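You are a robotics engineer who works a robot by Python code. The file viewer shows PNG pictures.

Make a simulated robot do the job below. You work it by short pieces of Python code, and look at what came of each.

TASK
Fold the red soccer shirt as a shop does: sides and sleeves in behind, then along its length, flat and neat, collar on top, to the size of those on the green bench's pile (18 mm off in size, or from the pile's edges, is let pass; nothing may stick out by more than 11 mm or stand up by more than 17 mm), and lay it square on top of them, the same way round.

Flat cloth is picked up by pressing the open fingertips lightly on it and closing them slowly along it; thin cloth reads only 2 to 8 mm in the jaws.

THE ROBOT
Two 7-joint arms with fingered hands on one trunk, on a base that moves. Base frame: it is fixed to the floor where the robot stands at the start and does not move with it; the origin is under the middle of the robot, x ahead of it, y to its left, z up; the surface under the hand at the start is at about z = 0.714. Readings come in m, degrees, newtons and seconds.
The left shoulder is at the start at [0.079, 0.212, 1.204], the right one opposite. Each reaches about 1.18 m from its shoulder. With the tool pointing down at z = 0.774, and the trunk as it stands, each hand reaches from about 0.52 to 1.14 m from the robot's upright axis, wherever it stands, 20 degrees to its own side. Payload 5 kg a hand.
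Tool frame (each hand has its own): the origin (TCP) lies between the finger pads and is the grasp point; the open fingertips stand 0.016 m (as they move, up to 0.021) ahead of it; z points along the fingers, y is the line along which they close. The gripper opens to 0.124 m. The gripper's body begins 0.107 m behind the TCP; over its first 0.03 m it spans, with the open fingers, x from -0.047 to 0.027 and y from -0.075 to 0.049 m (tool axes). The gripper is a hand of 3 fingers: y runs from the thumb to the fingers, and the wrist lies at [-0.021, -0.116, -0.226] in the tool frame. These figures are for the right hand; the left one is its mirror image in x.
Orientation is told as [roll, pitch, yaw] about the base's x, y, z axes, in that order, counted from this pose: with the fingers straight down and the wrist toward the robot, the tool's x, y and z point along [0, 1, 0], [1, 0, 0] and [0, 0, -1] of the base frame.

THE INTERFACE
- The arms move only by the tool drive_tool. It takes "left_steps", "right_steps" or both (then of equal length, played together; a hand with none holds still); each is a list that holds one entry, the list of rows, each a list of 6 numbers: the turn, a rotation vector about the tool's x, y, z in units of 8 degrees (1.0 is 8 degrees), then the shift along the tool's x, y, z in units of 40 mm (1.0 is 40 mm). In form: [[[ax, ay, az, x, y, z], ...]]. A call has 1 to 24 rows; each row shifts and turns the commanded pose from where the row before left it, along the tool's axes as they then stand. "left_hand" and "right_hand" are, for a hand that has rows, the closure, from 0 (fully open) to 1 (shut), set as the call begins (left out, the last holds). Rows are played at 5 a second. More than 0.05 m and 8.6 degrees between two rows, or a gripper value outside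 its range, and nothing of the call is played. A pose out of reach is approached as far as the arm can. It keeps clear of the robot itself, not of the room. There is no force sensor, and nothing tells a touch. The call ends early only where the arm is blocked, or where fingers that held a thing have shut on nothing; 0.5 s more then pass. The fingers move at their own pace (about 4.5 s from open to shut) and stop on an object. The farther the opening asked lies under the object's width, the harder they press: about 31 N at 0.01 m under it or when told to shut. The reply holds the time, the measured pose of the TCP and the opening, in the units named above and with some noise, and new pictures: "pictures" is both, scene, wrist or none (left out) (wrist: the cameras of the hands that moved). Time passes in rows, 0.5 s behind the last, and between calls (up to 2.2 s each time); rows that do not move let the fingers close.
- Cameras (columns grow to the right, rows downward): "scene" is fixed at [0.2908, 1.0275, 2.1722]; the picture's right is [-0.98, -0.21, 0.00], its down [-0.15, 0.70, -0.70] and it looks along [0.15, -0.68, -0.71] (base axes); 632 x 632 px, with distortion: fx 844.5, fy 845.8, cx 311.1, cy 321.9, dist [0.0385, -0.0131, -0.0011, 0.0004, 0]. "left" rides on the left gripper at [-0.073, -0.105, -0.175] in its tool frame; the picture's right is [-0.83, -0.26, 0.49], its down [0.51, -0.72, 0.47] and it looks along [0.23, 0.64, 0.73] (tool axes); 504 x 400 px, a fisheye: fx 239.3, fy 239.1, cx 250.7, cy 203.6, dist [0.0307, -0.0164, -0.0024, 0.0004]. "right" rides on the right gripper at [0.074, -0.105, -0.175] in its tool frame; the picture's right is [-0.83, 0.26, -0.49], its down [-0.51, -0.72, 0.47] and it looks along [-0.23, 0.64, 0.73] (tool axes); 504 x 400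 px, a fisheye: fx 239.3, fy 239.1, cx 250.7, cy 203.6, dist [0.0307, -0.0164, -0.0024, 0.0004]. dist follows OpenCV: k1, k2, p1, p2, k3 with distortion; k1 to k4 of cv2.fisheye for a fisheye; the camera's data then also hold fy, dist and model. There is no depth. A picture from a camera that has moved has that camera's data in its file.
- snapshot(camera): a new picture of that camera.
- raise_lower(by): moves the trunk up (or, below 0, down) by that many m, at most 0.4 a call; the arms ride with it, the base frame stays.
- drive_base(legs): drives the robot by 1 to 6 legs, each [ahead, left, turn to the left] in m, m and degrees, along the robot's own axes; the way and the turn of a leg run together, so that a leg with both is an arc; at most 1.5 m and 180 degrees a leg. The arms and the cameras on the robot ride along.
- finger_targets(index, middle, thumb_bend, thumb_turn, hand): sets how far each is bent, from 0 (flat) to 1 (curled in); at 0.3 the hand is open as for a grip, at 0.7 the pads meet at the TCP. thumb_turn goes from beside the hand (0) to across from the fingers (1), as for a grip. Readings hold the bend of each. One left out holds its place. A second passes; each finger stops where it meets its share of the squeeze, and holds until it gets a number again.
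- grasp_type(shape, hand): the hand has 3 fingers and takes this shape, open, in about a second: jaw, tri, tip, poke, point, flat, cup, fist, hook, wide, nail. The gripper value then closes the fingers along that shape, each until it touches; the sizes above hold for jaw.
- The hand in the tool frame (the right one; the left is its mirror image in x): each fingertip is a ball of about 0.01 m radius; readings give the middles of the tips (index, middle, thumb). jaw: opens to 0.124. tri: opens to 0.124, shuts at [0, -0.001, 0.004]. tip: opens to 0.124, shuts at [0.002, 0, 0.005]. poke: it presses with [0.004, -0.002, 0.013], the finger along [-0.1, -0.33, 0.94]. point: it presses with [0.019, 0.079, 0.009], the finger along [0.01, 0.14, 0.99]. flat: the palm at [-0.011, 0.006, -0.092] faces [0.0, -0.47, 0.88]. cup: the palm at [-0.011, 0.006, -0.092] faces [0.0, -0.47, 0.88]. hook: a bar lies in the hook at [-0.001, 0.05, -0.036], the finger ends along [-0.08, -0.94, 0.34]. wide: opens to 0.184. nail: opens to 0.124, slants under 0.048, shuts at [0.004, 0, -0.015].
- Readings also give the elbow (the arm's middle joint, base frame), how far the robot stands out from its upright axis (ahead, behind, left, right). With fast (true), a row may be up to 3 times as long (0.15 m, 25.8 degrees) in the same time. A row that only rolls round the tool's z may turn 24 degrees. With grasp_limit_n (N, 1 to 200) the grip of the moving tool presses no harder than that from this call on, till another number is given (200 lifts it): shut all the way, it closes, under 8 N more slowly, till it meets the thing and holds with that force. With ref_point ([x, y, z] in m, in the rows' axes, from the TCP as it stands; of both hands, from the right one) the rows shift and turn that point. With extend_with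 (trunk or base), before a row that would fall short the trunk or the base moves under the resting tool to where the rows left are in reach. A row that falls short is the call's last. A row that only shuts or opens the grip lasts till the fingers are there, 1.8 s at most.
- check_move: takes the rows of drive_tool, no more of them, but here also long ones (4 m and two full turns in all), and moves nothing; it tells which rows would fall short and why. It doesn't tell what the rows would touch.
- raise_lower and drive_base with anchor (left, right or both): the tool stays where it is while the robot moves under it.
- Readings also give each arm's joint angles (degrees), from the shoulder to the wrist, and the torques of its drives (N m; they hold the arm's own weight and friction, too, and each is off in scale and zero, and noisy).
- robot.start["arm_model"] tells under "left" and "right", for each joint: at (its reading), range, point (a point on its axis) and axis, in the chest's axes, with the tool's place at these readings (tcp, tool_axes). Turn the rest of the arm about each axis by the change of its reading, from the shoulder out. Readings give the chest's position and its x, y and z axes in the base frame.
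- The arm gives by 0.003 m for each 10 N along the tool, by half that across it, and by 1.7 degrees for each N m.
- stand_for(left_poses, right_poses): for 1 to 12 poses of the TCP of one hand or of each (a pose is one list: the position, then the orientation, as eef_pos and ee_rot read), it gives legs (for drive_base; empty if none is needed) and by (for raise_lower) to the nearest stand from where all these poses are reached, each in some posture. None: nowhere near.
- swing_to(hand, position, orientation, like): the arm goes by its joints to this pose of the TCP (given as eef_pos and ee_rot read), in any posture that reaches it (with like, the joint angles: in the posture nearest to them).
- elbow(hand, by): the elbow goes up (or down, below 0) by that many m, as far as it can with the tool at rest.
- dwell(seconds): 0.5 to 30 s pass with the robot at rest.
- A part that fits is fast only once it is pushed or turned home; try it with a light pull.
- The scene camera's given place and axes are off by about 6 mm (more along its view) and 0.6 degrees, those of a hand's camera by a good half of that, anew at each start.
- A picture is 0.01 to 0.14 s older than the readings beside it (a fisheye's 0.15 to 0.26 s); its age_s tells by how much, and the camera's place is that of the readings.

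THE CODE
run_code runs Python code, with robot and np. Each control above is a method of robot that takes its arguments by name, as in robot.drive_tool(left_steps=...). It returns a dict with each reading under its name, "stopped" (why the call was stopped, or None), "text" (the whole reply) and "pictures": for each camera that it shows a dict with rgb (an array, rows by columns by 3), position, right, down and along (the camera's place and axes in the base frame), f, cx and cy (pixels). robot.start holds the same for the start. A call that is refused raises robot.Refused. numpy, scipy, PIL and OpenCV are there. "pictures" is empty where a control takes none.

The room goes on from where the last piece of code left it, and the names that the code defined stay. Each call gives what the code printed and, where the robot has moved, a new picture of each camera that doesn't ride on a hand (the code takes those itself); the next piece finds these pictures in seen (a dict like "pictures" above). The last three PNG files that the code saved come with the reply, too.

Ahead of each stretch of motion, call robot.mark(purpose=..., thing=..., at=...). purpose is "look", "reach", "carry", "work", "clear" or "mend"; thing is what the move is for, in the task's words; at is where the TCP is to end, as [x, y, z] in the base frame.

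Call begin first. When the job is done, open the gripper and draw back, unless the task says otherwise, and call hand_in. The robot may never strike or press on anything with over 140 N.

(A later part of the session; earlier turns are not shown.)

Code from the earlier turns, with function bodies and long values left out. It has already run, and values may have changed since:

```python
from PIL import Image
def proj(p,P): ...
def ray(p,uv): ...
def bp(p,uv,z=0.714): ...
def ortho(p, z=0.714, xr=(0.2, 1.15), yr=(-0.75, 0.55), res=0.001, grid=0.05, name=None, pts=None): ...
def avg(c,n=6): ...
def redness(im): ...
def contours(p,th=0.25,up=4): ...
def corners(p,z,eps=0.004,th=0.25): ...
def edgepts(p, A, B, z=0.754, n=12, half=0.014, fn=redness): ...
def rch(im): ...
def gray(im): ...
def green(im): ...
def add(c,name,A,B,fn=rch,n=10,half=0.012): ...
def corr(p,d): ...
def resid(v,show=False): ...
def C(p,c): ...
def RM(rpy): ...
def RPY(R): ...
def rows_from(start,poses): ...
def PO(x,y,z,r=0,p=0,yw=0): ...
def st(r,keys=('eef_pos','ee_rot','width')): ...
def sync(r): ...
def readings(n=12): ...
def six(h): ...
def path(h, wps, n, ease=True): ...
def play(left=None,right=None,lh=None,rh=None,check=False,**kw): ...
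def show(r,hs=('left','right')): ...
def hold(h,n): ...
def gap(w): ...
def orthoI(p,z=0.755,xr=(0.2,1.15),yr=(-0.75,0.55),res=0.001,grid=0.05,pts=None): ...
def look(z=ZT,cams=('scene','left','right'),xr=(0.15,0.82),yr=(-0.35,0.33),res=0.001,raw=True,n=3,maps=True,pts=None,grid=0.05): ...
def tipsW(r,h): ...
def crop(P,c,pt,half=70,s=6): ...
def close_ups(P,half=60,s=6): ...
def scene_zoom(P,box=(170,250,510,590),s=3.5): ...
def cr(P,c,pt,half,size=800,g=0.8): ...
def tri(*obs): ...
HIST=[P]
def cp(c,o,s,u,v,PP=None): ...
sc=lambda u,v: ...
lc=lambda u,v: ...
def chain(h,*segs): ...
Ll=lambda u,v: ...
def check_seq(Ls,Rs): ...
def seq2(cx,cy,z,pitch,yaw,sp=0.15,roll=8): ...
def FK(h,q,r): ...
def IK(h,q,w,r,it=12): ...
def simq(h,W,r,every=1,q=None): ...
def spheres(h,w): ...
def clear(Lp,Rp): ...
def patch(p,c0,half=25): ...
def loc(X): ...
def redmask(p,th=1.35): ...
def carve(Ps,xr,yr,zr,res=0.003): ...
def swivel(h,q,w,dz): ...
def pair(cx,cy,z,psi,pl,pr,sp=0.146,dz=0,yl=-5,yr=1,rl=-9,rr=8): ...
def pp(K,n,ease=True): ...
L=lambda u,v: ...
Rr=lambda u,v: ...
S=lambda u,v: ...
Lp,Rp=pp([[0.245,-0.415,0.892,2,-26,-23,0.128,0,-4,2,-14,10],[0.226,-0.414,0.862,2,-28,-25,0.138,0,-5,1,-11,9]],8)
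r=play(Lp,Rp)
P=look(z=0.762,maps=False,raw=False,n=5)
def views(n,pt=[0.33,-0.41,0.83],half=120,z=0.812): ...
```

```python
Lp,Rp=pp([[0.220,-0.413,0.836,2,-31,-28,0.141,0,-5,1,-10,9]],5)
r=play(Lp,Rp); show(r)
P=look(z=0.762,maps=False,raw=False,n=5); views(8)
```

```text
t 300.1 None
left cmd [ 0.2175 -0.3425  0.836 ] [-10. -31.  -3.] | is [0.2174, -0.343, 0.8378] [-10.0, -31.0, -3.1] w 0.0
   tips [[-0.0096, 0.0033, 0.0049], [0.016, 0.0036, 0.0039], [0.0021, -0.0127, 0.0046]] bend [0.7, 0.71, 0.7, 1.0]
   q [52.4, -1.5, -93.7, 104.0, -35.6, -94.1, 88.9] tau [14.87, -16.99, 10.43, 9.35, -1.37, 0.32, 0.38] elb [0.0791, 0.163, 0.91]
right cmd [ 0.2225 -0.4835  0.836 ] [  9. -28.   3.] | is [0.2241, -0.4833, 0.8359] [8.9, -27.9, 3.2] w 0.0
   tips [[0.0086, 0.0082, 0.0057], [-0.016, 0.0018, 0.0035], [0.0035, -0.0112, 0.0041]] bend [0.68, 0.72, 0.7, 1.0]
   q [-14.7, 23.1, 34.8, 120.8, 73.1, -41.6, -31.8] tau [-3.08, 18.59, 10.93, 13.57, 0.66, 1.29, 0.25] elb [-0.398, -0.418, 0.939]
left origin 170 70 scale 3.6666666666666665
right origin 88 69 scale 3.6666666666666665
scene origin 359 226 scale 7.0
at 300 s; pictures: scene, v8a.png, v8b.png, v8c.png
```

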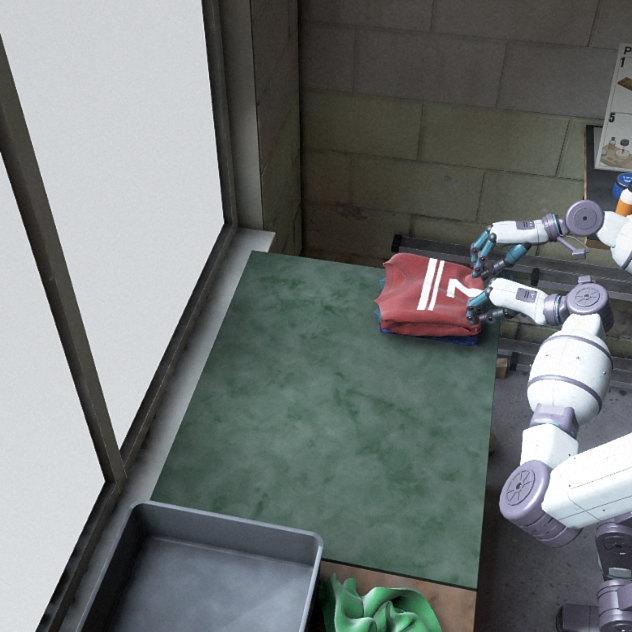

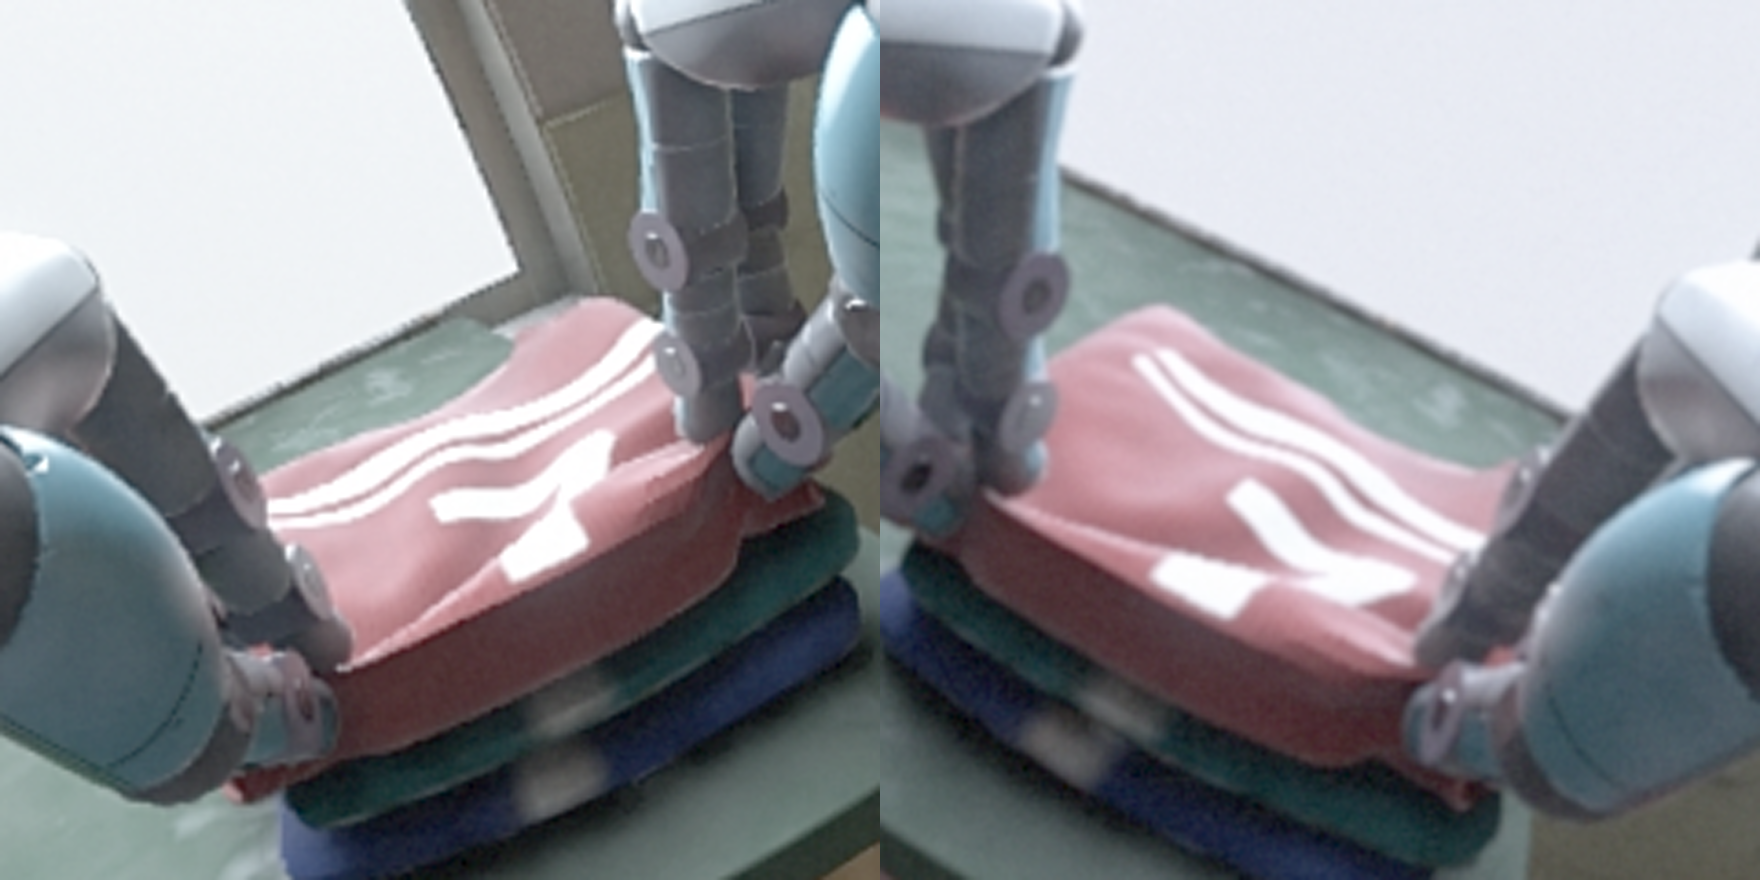

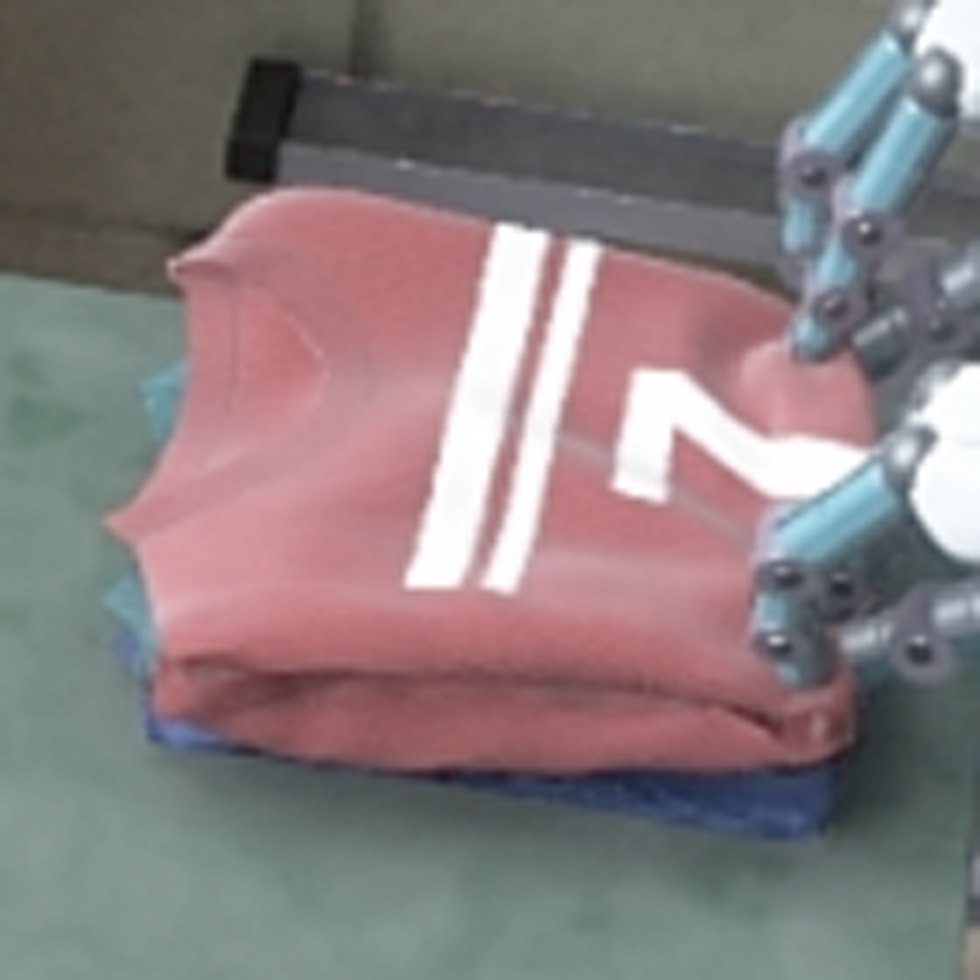

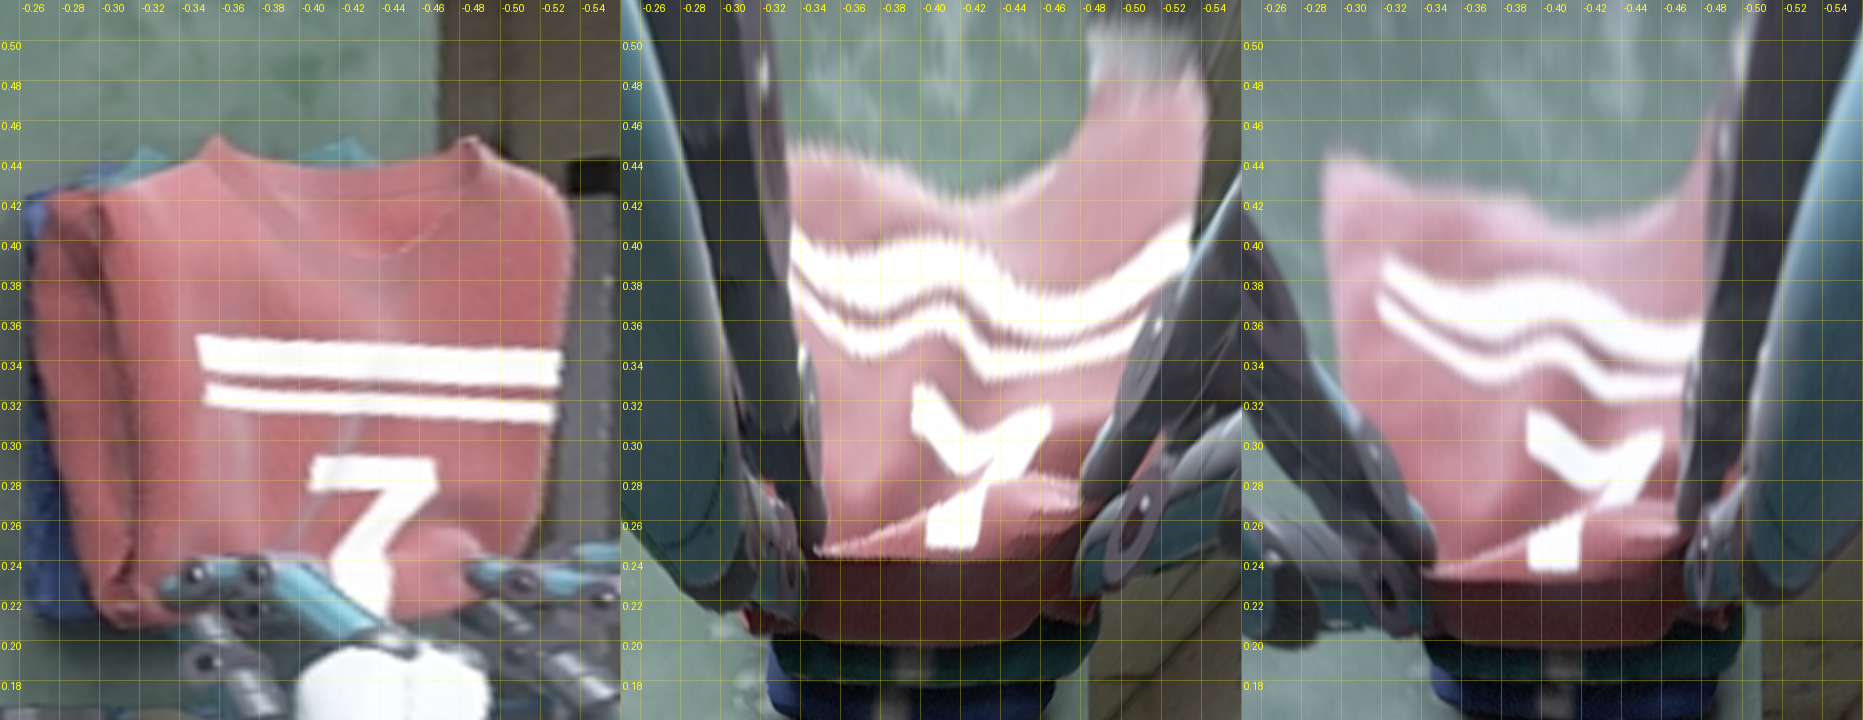

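```python
robot.mark(purpose='clear',thing='folded red shirt',at=[0.20,-0.34,0.89])
a,b=pair(0.219,-0.413,0.836,2,-31,-28,0.141,0,-5,1,-10,9)
Lh,Rh=hold('left',7),hold('right',7)
Lp,Rp=pp([[0.208,-0.413,0.842,2,-31,-28,0.141,0,-5,1,-10,9],[0.198,-0.413,0.865,2,-28,-25,0.143,0,-5,1,-10,9],[0.21,-0.413,0.895,2,-22,-19,0.15,0,-5,1,-9,8]],9)
Lp=np.vstack([Lh,Lp]); Rp=np.vstack([Rh,Rp])
play(Lp,Rp,check=True)
r=play(Lp,Rp,lh=gap(0.036),rh=gap(0.036)); show(r)
P=look(z=0.762,maps=False,raw=False,n=5); views(9)
```

```text
left_steps max step 0.011 1.7
right_steps max step 0.011 1.7
['every row is in reach']
t 304.4 None
left cmd [ 0.2074 -0.338   0.895 ] [ -9. -22.  -3.] | is [0.2069, -0.3381, 0.8965] [-9.0, -22.0, -3.0] w 0.0368
   tips [[-0.0082, 0.0279, 0.0047], [0.0147, 0.0282, 0.005], [0.0001, -0.029, 0.0037]] bend [0.58, 0.58, 0.58, 1.0]
   q [51.7, -4.0, -85.9, 110.9, -26.7, -100.8, 79.1] tau [15.78, -17.8, 9.47, 9.23, -1.41, 0.8, 0.39] elb [0.077, 0.1419, 0.9099]
right cmd [ 0.2126 -0.488   0.895 ] [  8. -19.   3.] | is [0.2136, -0.4877, 0.8948] [8.2, -19.0, 2.9] w 0.0365
   tips [[0.0083, 0.0277, 0.0051], [-0.0162, 0.0267, 0.0051], [0.0001, -0.0289, 0.0044]] bend [0.58, 0.59, 0.58, 1.0]
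   q [-15.2, 29.5, 38.9, 127.9, 64.0, -53.1, -13.1] tau [-1.8, 21.09, 11.95, 11.44, 0.61, 1.69, 0.12] elb [-0.3881, -0.4661, 0.964]
left origin 181 86 scale 3.6666666666666665
right origin 78 86 scale 3.6666666666666665
scene origin 359 226 scale 7.0
at 304 s; pictures: scene, v9a.png, v9b.png, v9c.png
```

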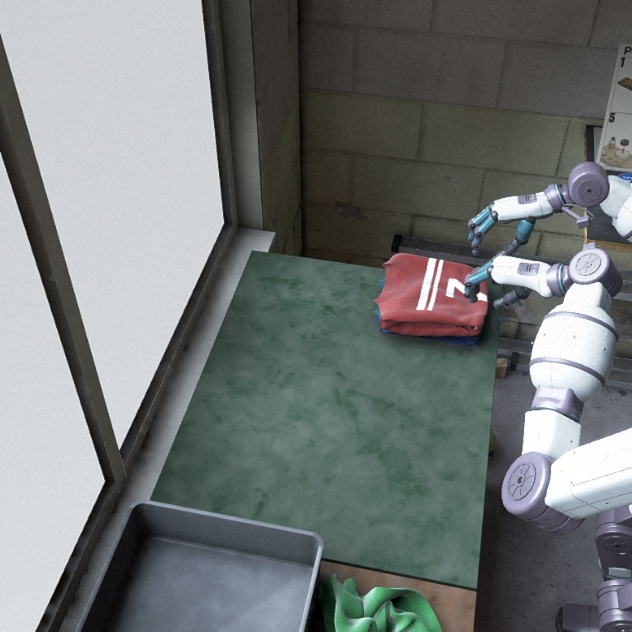

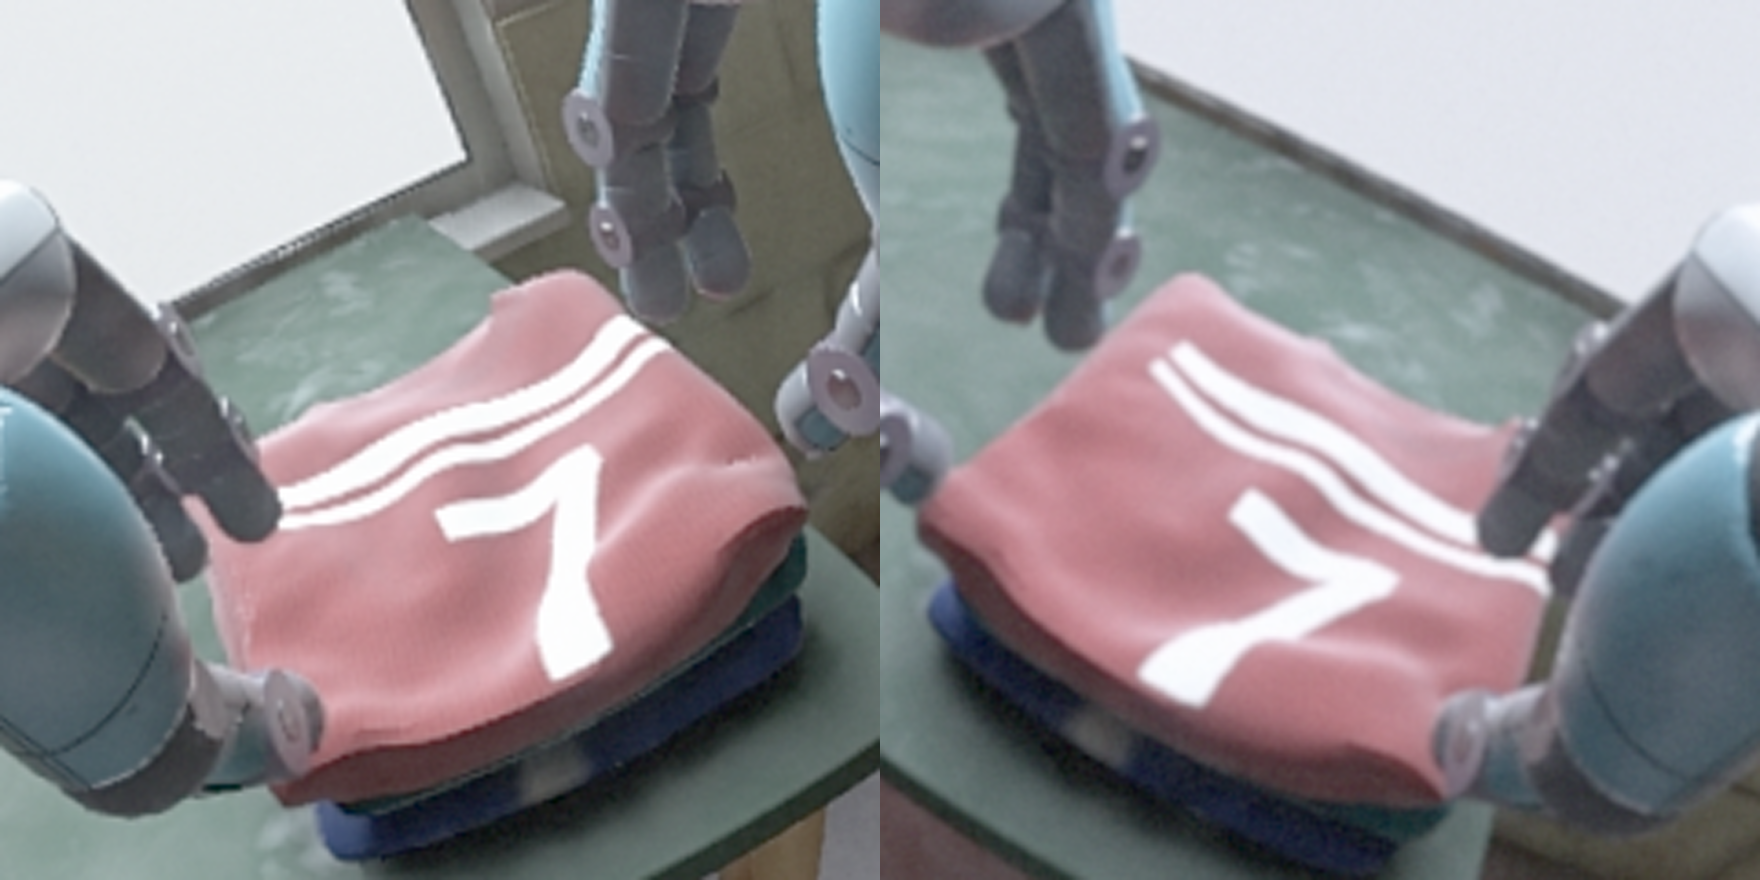

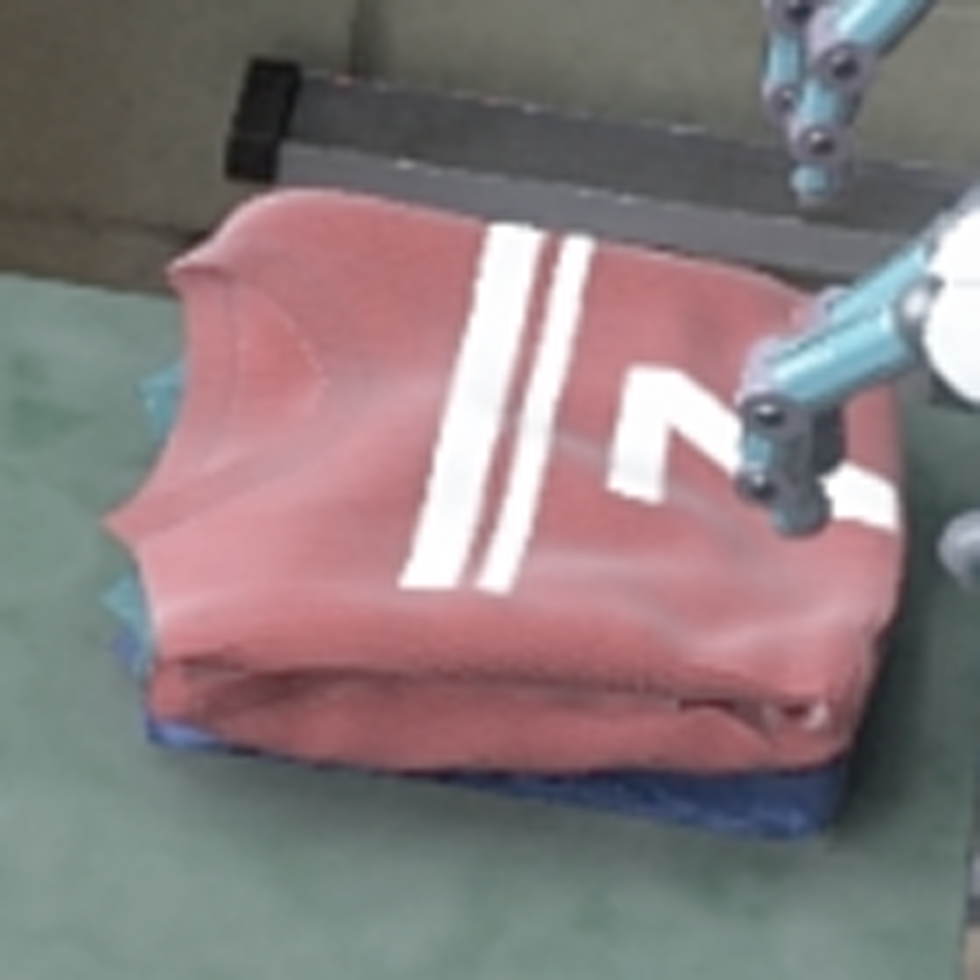

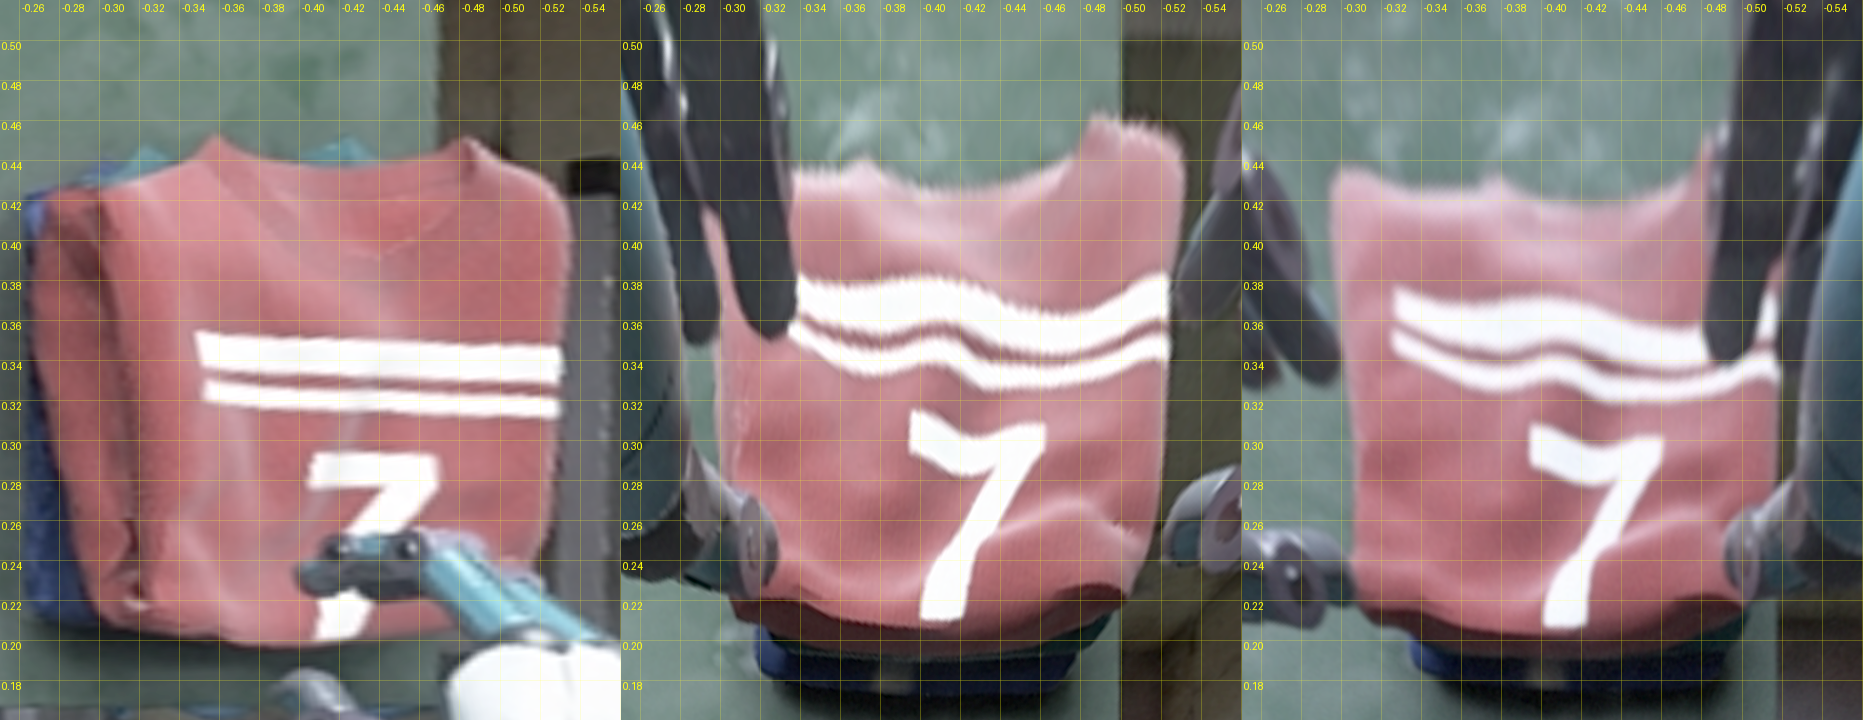

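```python
HIST.append(P); P9=P
Lp=chain('left',([[0.30,-0.30,0.92,-5,-12,-12],[0.39,-0.245,0.92,0,-3,-25]],14))
Rp=chain('right',([[0.29,-0.485,0.92,4,-8,25],[0.365,-0.475,0.915,0,4,58]],14))
print(min(clear(Lp,Rp))); play(Lp,Rp,check=True); q=simq('right',list(Rp[3::4])+[Rp[-1],[0.385,-0.32,0.87,0,5,82],[0.385,-0.32,0.83,0,5,82],[0.385,-0.35,0.90,0,5,82]],r)
simq('left',[Lp[6],Lp[-1],[0.37,-0.13,0.85,0,-3,-88],[0.37,-0.23,0.78,0,-3,-88]],r);
```

```text
0.038
left_steps max step 0.019 2.7
right_steps max step 0.016 5.4
['every row is in reach']
right [  0.262  -0.486   0.915   5.469 -12.13   16.034] q [ -8.  43.  33. 122.  71. -60. -16.] e 0.0 elb [-0.31 -0.55  1.  ] wr [ 0.12 -0.57  1.11]
right [ 0.318 -0.483  0.92   2.513 -3.684 35.524] q [  6.  58.  17. 111.  81. -66. -28.] e 0.0 elb [-0.2  -0.62  1.06] wr [ 0.23 -0.58  1.14]
right [ 0.356 -0.477  0.917  0.487  2.426 52.71 ] q [ 24.  61.  -0. 103.  86. -74. -42.] e 0.0 elb [-0.12 -0.63  1.09] wr [ 0.31 -0.58  1.15]
right [ 0.365 -0.475  0.915 -0.     4.    58.   ] q [ 29.  61.  -5. 101.  86. -78. -47.] e 0.0 elb [-0.1  -0.63  1.08] wr [ 0.33 -0.57  1.15]
right [ 0.385 -0.32   0.87   0.     5.    82.   ] q [ 43.  49. -22. 101.  81. -86. -57.] e 0.0 elb [-0.02 -0.56  1.03] wr [ 0.39 -0.42  1.1 ]
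right [ 0.385 -0.32   0.83   0.     5.    82.   ] q [ 41.  47. -23.  99.  79. -83. -59.] e 0.0 elb [-0.03 -0.55  1.01] wr [ 0.39 -0.42  1.06]
right [ 0.385 -0.35   0.9    0.     5.    82.   ] q [ 44.  51. -20. 101.  84. -88. -58.] e 0.0 elb [-0.02 -0.58  1.04] wr [ 0.39 -0.45  1.13]
left [  0.301  -0.3     0.92   -4.951 -11.897 -12.116] q [ 58.   1. -73. 111.  -4. -95.  66.] e 0.0 elb [0.13 0.18 0.94] wr [ 0.15 -0.23  1.11]
left [  0.39   -0.245   0.92    0.     -3.    -25.   ] q [ 66.   6. -66. 104.  17. -87.  48.] e 0.0 elb [0.18 0.23 0.99] wr [ 0.28 -0.17  1.14]
left [  0.37  -0.13   0.85   0.    -3.   -88.  ] q [ 72.  26. -71.  99.  73. -59. -26.] e 0.0 elb [0.18 0.39 1.05] wr [ 0.39 -0.    1.07]
left [  0.37  -0.23   0.78   0.    -3.   -88.  ] q [ 69.  14. -74.  87.  67. -54. -26.] e 0.0 elb [0.19 0.29 1.01] wr [ 0.39 -0.1   1.  ]
at 304 s; pictures: scene
```

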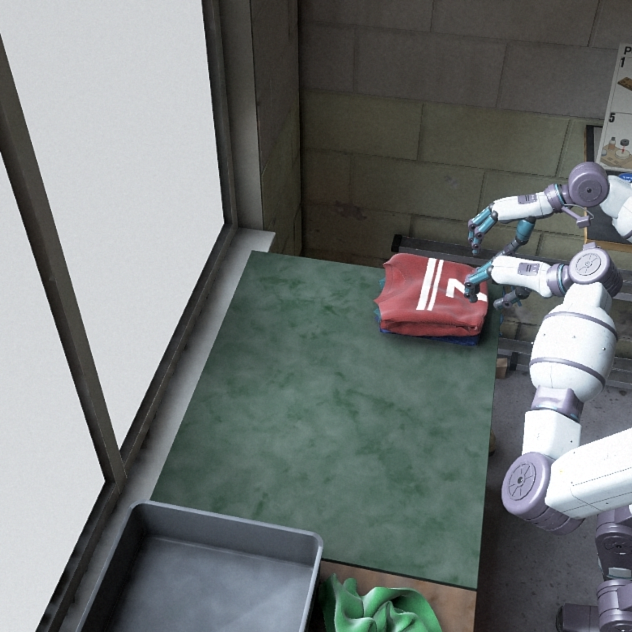

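```python
print(six('left'), six('right'))
print(len(Lp), len(Rp))
```

```text
[  0.2074  -0.338    0.895   -9.     -22.      -3.    ] [  0.2126  -0.488    0.895    8.     -19.       3.    ]
14 14
at 304 s; pictures: none, as the robot has not moved
```

```python
P=look(0.812,maps=False,raw=True,n=3)
views(101)
print(np.round(Lp,3)); print(np.round(Rp,3))
```

```text
left origin 181 86 scale 3.6666666666666665
right origin 78 86 scale 3.6666666666666665
scene origin 359 226 scale 7.0
[[  0.215  -0.335   0.898  -8.694 -21.105  -3.623]
 [  0.226  -0.332   0.902  -8.29  -19.961  -4.472]
 [  0.238  -0.327   0.907  -7.786 -18.598  -5.56 ]
 [  0.252  -0.322   0.912  -7.188 -17.056  -6.89 ]
 [  0.268  -0.315   0.916  -6.506 -15.386  -8.45 ]
 [  0.284  -0.308   0.919  -5.753 -13.647 -10.209]
 [  0.301  -0.3     0.92   -4.951 -11.897 -12.116]
 [  0.318  -0.291   0.92   -4.119 -10.186 -14.153]
 [  0.334  -0.282   0.92   -3.28   -8.563 -16.275]
 [  0.348  -0.273   0.92   -2.464  -7.071 -18.39 ]
 [  0.362  -0.264   0.92   -1.703  -5.748 -20.402]
 [  0.373  -0.257   0.92   -1.024  -4.619 -22.221]
 [  0.383  -0.25    0.92   -0.451  -3.701 -23.772]
 [  0.39   -0.245   0.92    0.     -3.    -25.   ]]
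[[  0.222  -0.488   0.899   7.528 -17.728   5.309]
 [  0.233  -0.487   0.904   6.931 -16.116   8.29 ]
 [  0.247  -0.487   0.909   6.233 -14.222  11.893]
 [  0.262  -0.486   0.915   5.469 -12.13   16.034]
 [  0.277  -0.486   0.919   4.685  -9.949  20.605]
 [  0.291  -0.485   0.92    3.93   -7.798  25.476]
 [  0.305  -0.484   0.92    3.205  -5.701  30.5  ]
 [  0.318  -0.483   0.92    2.513  -3.684  35.524]
 [  0.33   -0.481   0.919   1.88   -1.817  40.394]
 [  0.341  -0.48    0.919   1.325  -0.157  44.966]
 [  0.349  -0.478   0.918   0.859   1.263  49.107]
 [  0.356  -0.477   0.917   0.487   2.426  52.71 ]
 [  0.361  -0.476   0.916   0.203   3.333  55.691]
 [  0.365  -0.475   0.915  -0.      4.     58.   ]]
at 304 s; pictures: v101a.png, v101b.png, v101c.png
```

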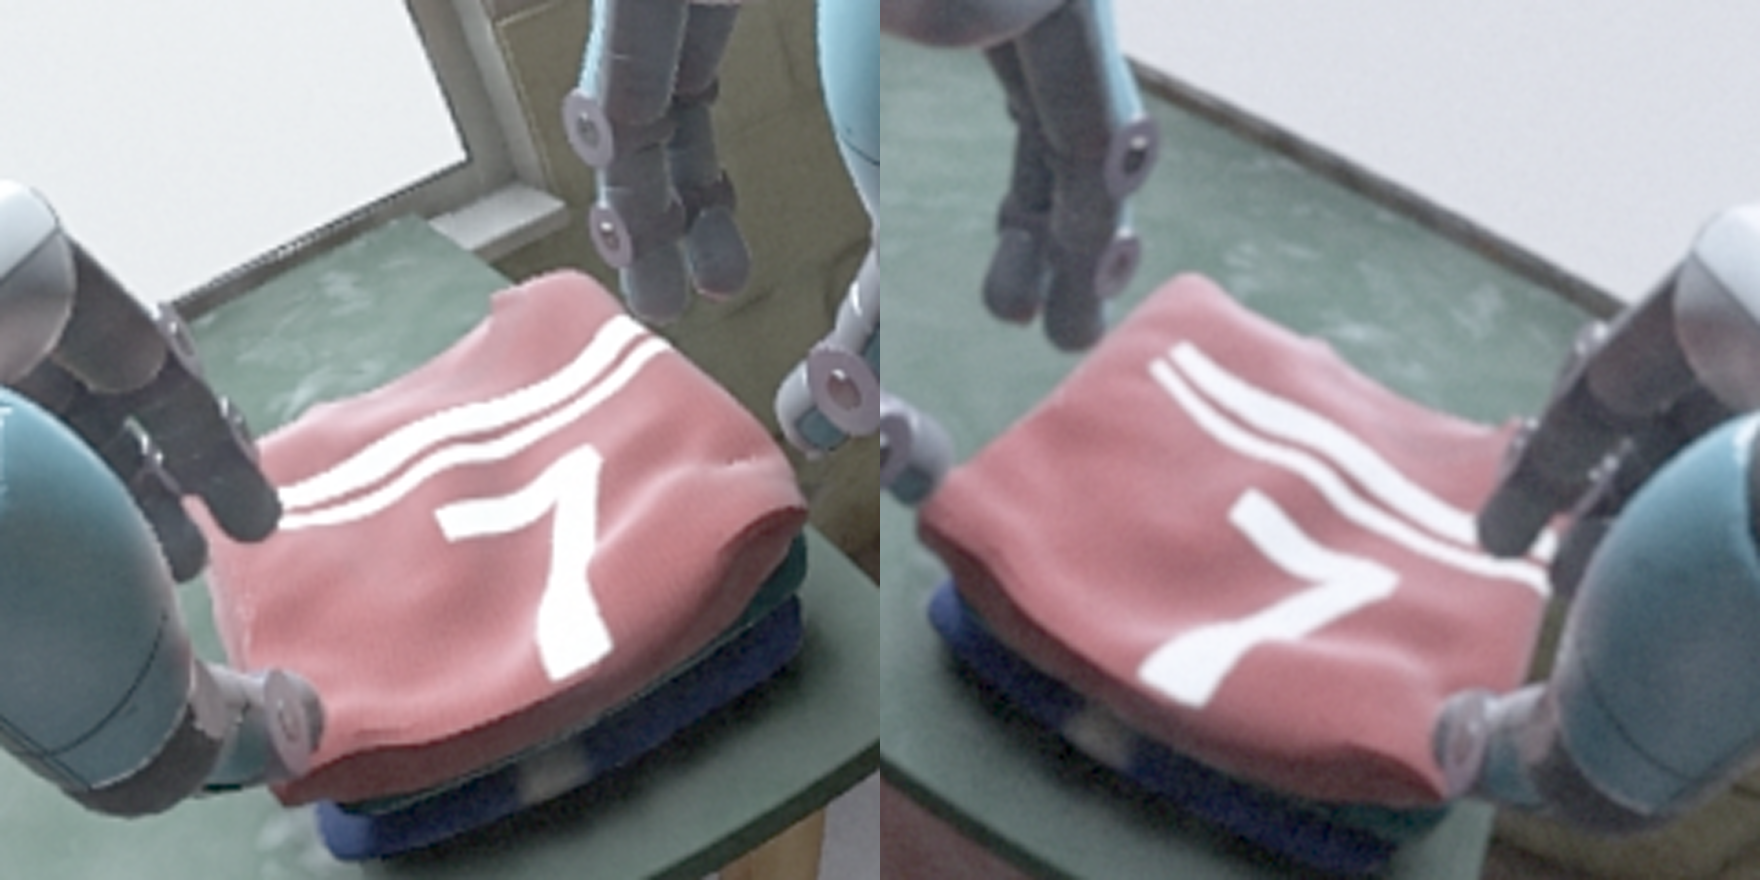

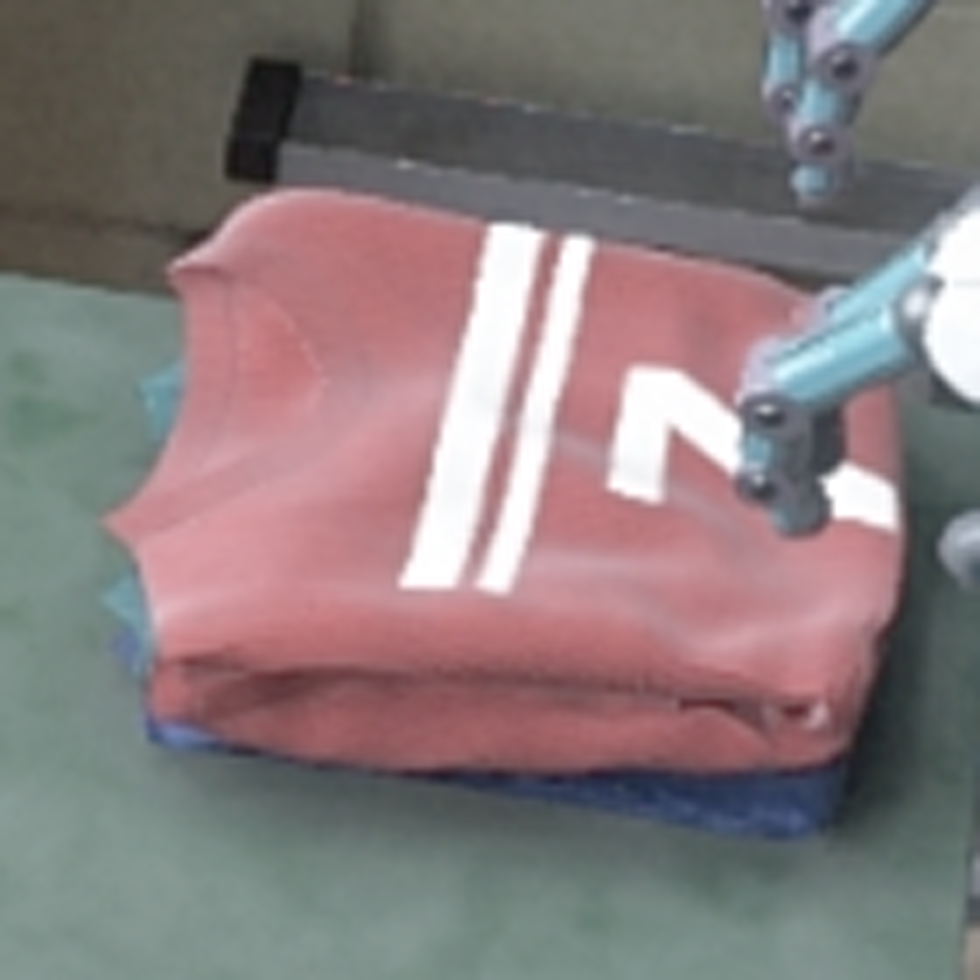

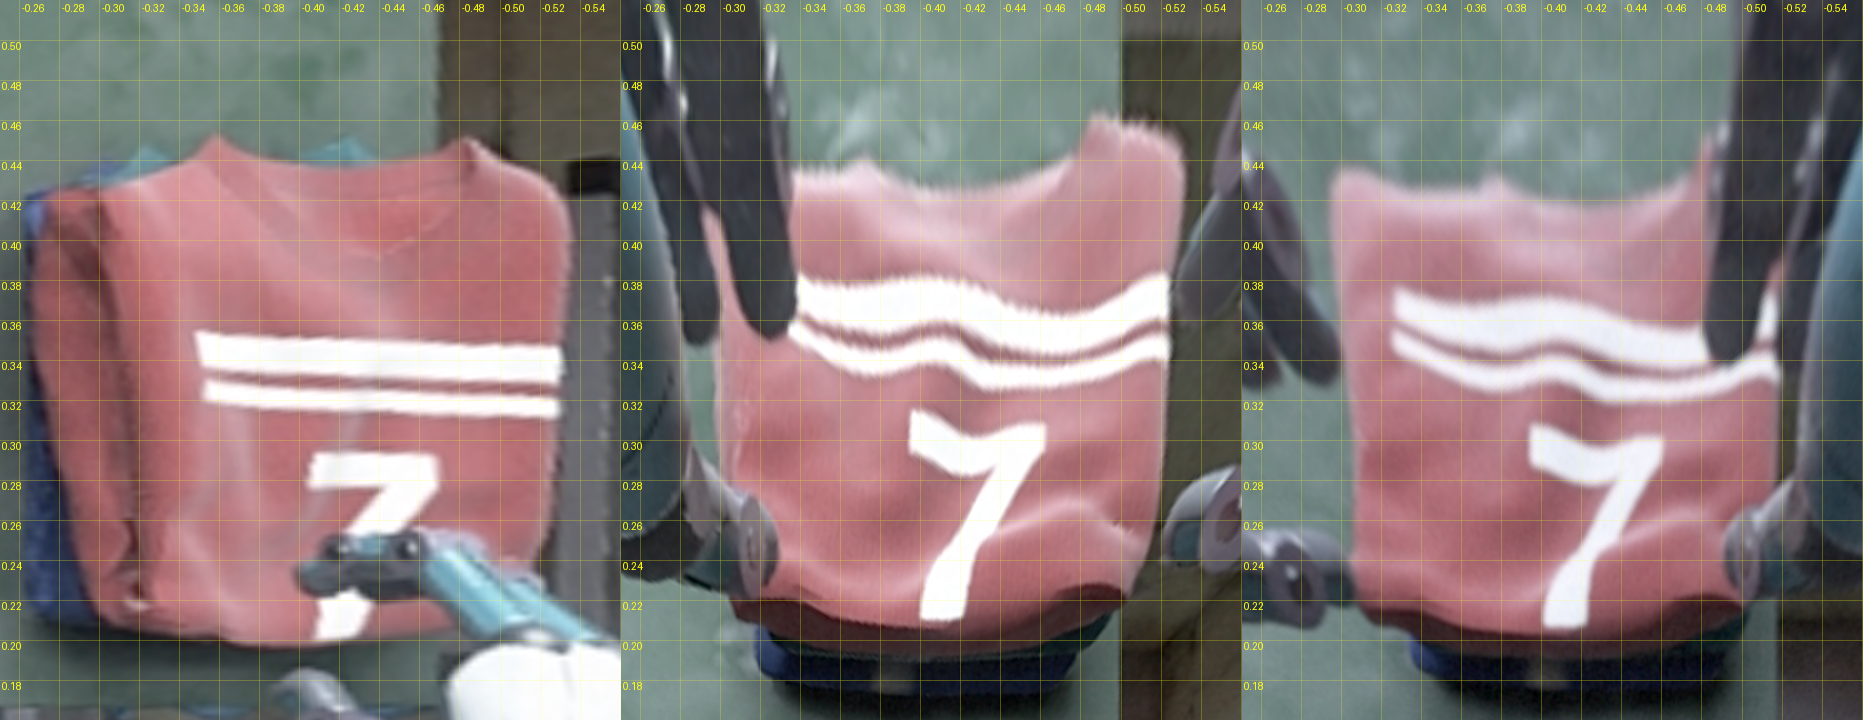

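```python
P10=P
robot.mark(purpose='mend',thing='red soccer shirt (left fold that sticks out)',at=[0.39,-0.245,0.92])
r=play(Lp,Rp); show(r)
P=look(0.812,maps=False,raw=True,n=4); P11=P
views(102)
```

```text
t 307.6 None
left cmd [ 0.39  -0.245  0.92 ] [  0.  -3. -25.] | is [0.3905, -0.2449, 0.9218] [0.0, -2.9, -24.9] w 0.0368
   tips [[-0.0082, 0.0279, 0.0047], [0.0147, 0.0282, 0.005], [0.0001, -0.029, 0.0037]] bend [0.58, 0.58, 0.58, 1.0]
   q [70.7, 8.3, -70.5, 104.0, 20.7, -85.5, 53.7] tau [27.23, -7.81, 15.82, 8.33, -0.98, 1.0, 0.54] elb [0.202, 0.246, 1.0209]
right cmd [ 0.365 -0.475  0.915] [ 0.  4. 58.] | is [0.3663, -0.4744, 0.9149] [-0.1, 4.0, 58.1] w 0.0365
   tips [[0.0083, 0.0277, 0.0051], [-0.0162, 0.0267, 0.0051], [0.0001, -0.0289, 0.0044]] bend [0.58, 0.59, 0.58, 1.0]
   q [29.4, 60.7, -5.0, 100.5, 86.1, -77.4, -46.9] tau [20.76, 33.47, 17.5, 6.97, 0.66, 0.8, 0.01] elb [-0.1038, -0.627, 1.0849]
left origin 289 73 scale 3.6666666666666665
right origin 63 103 scale 3.6666666666666665
scene origin 359 226 scale 7.0
at 308 s; pictures: scene, v102a.png, v102b.png, v102c.png
```

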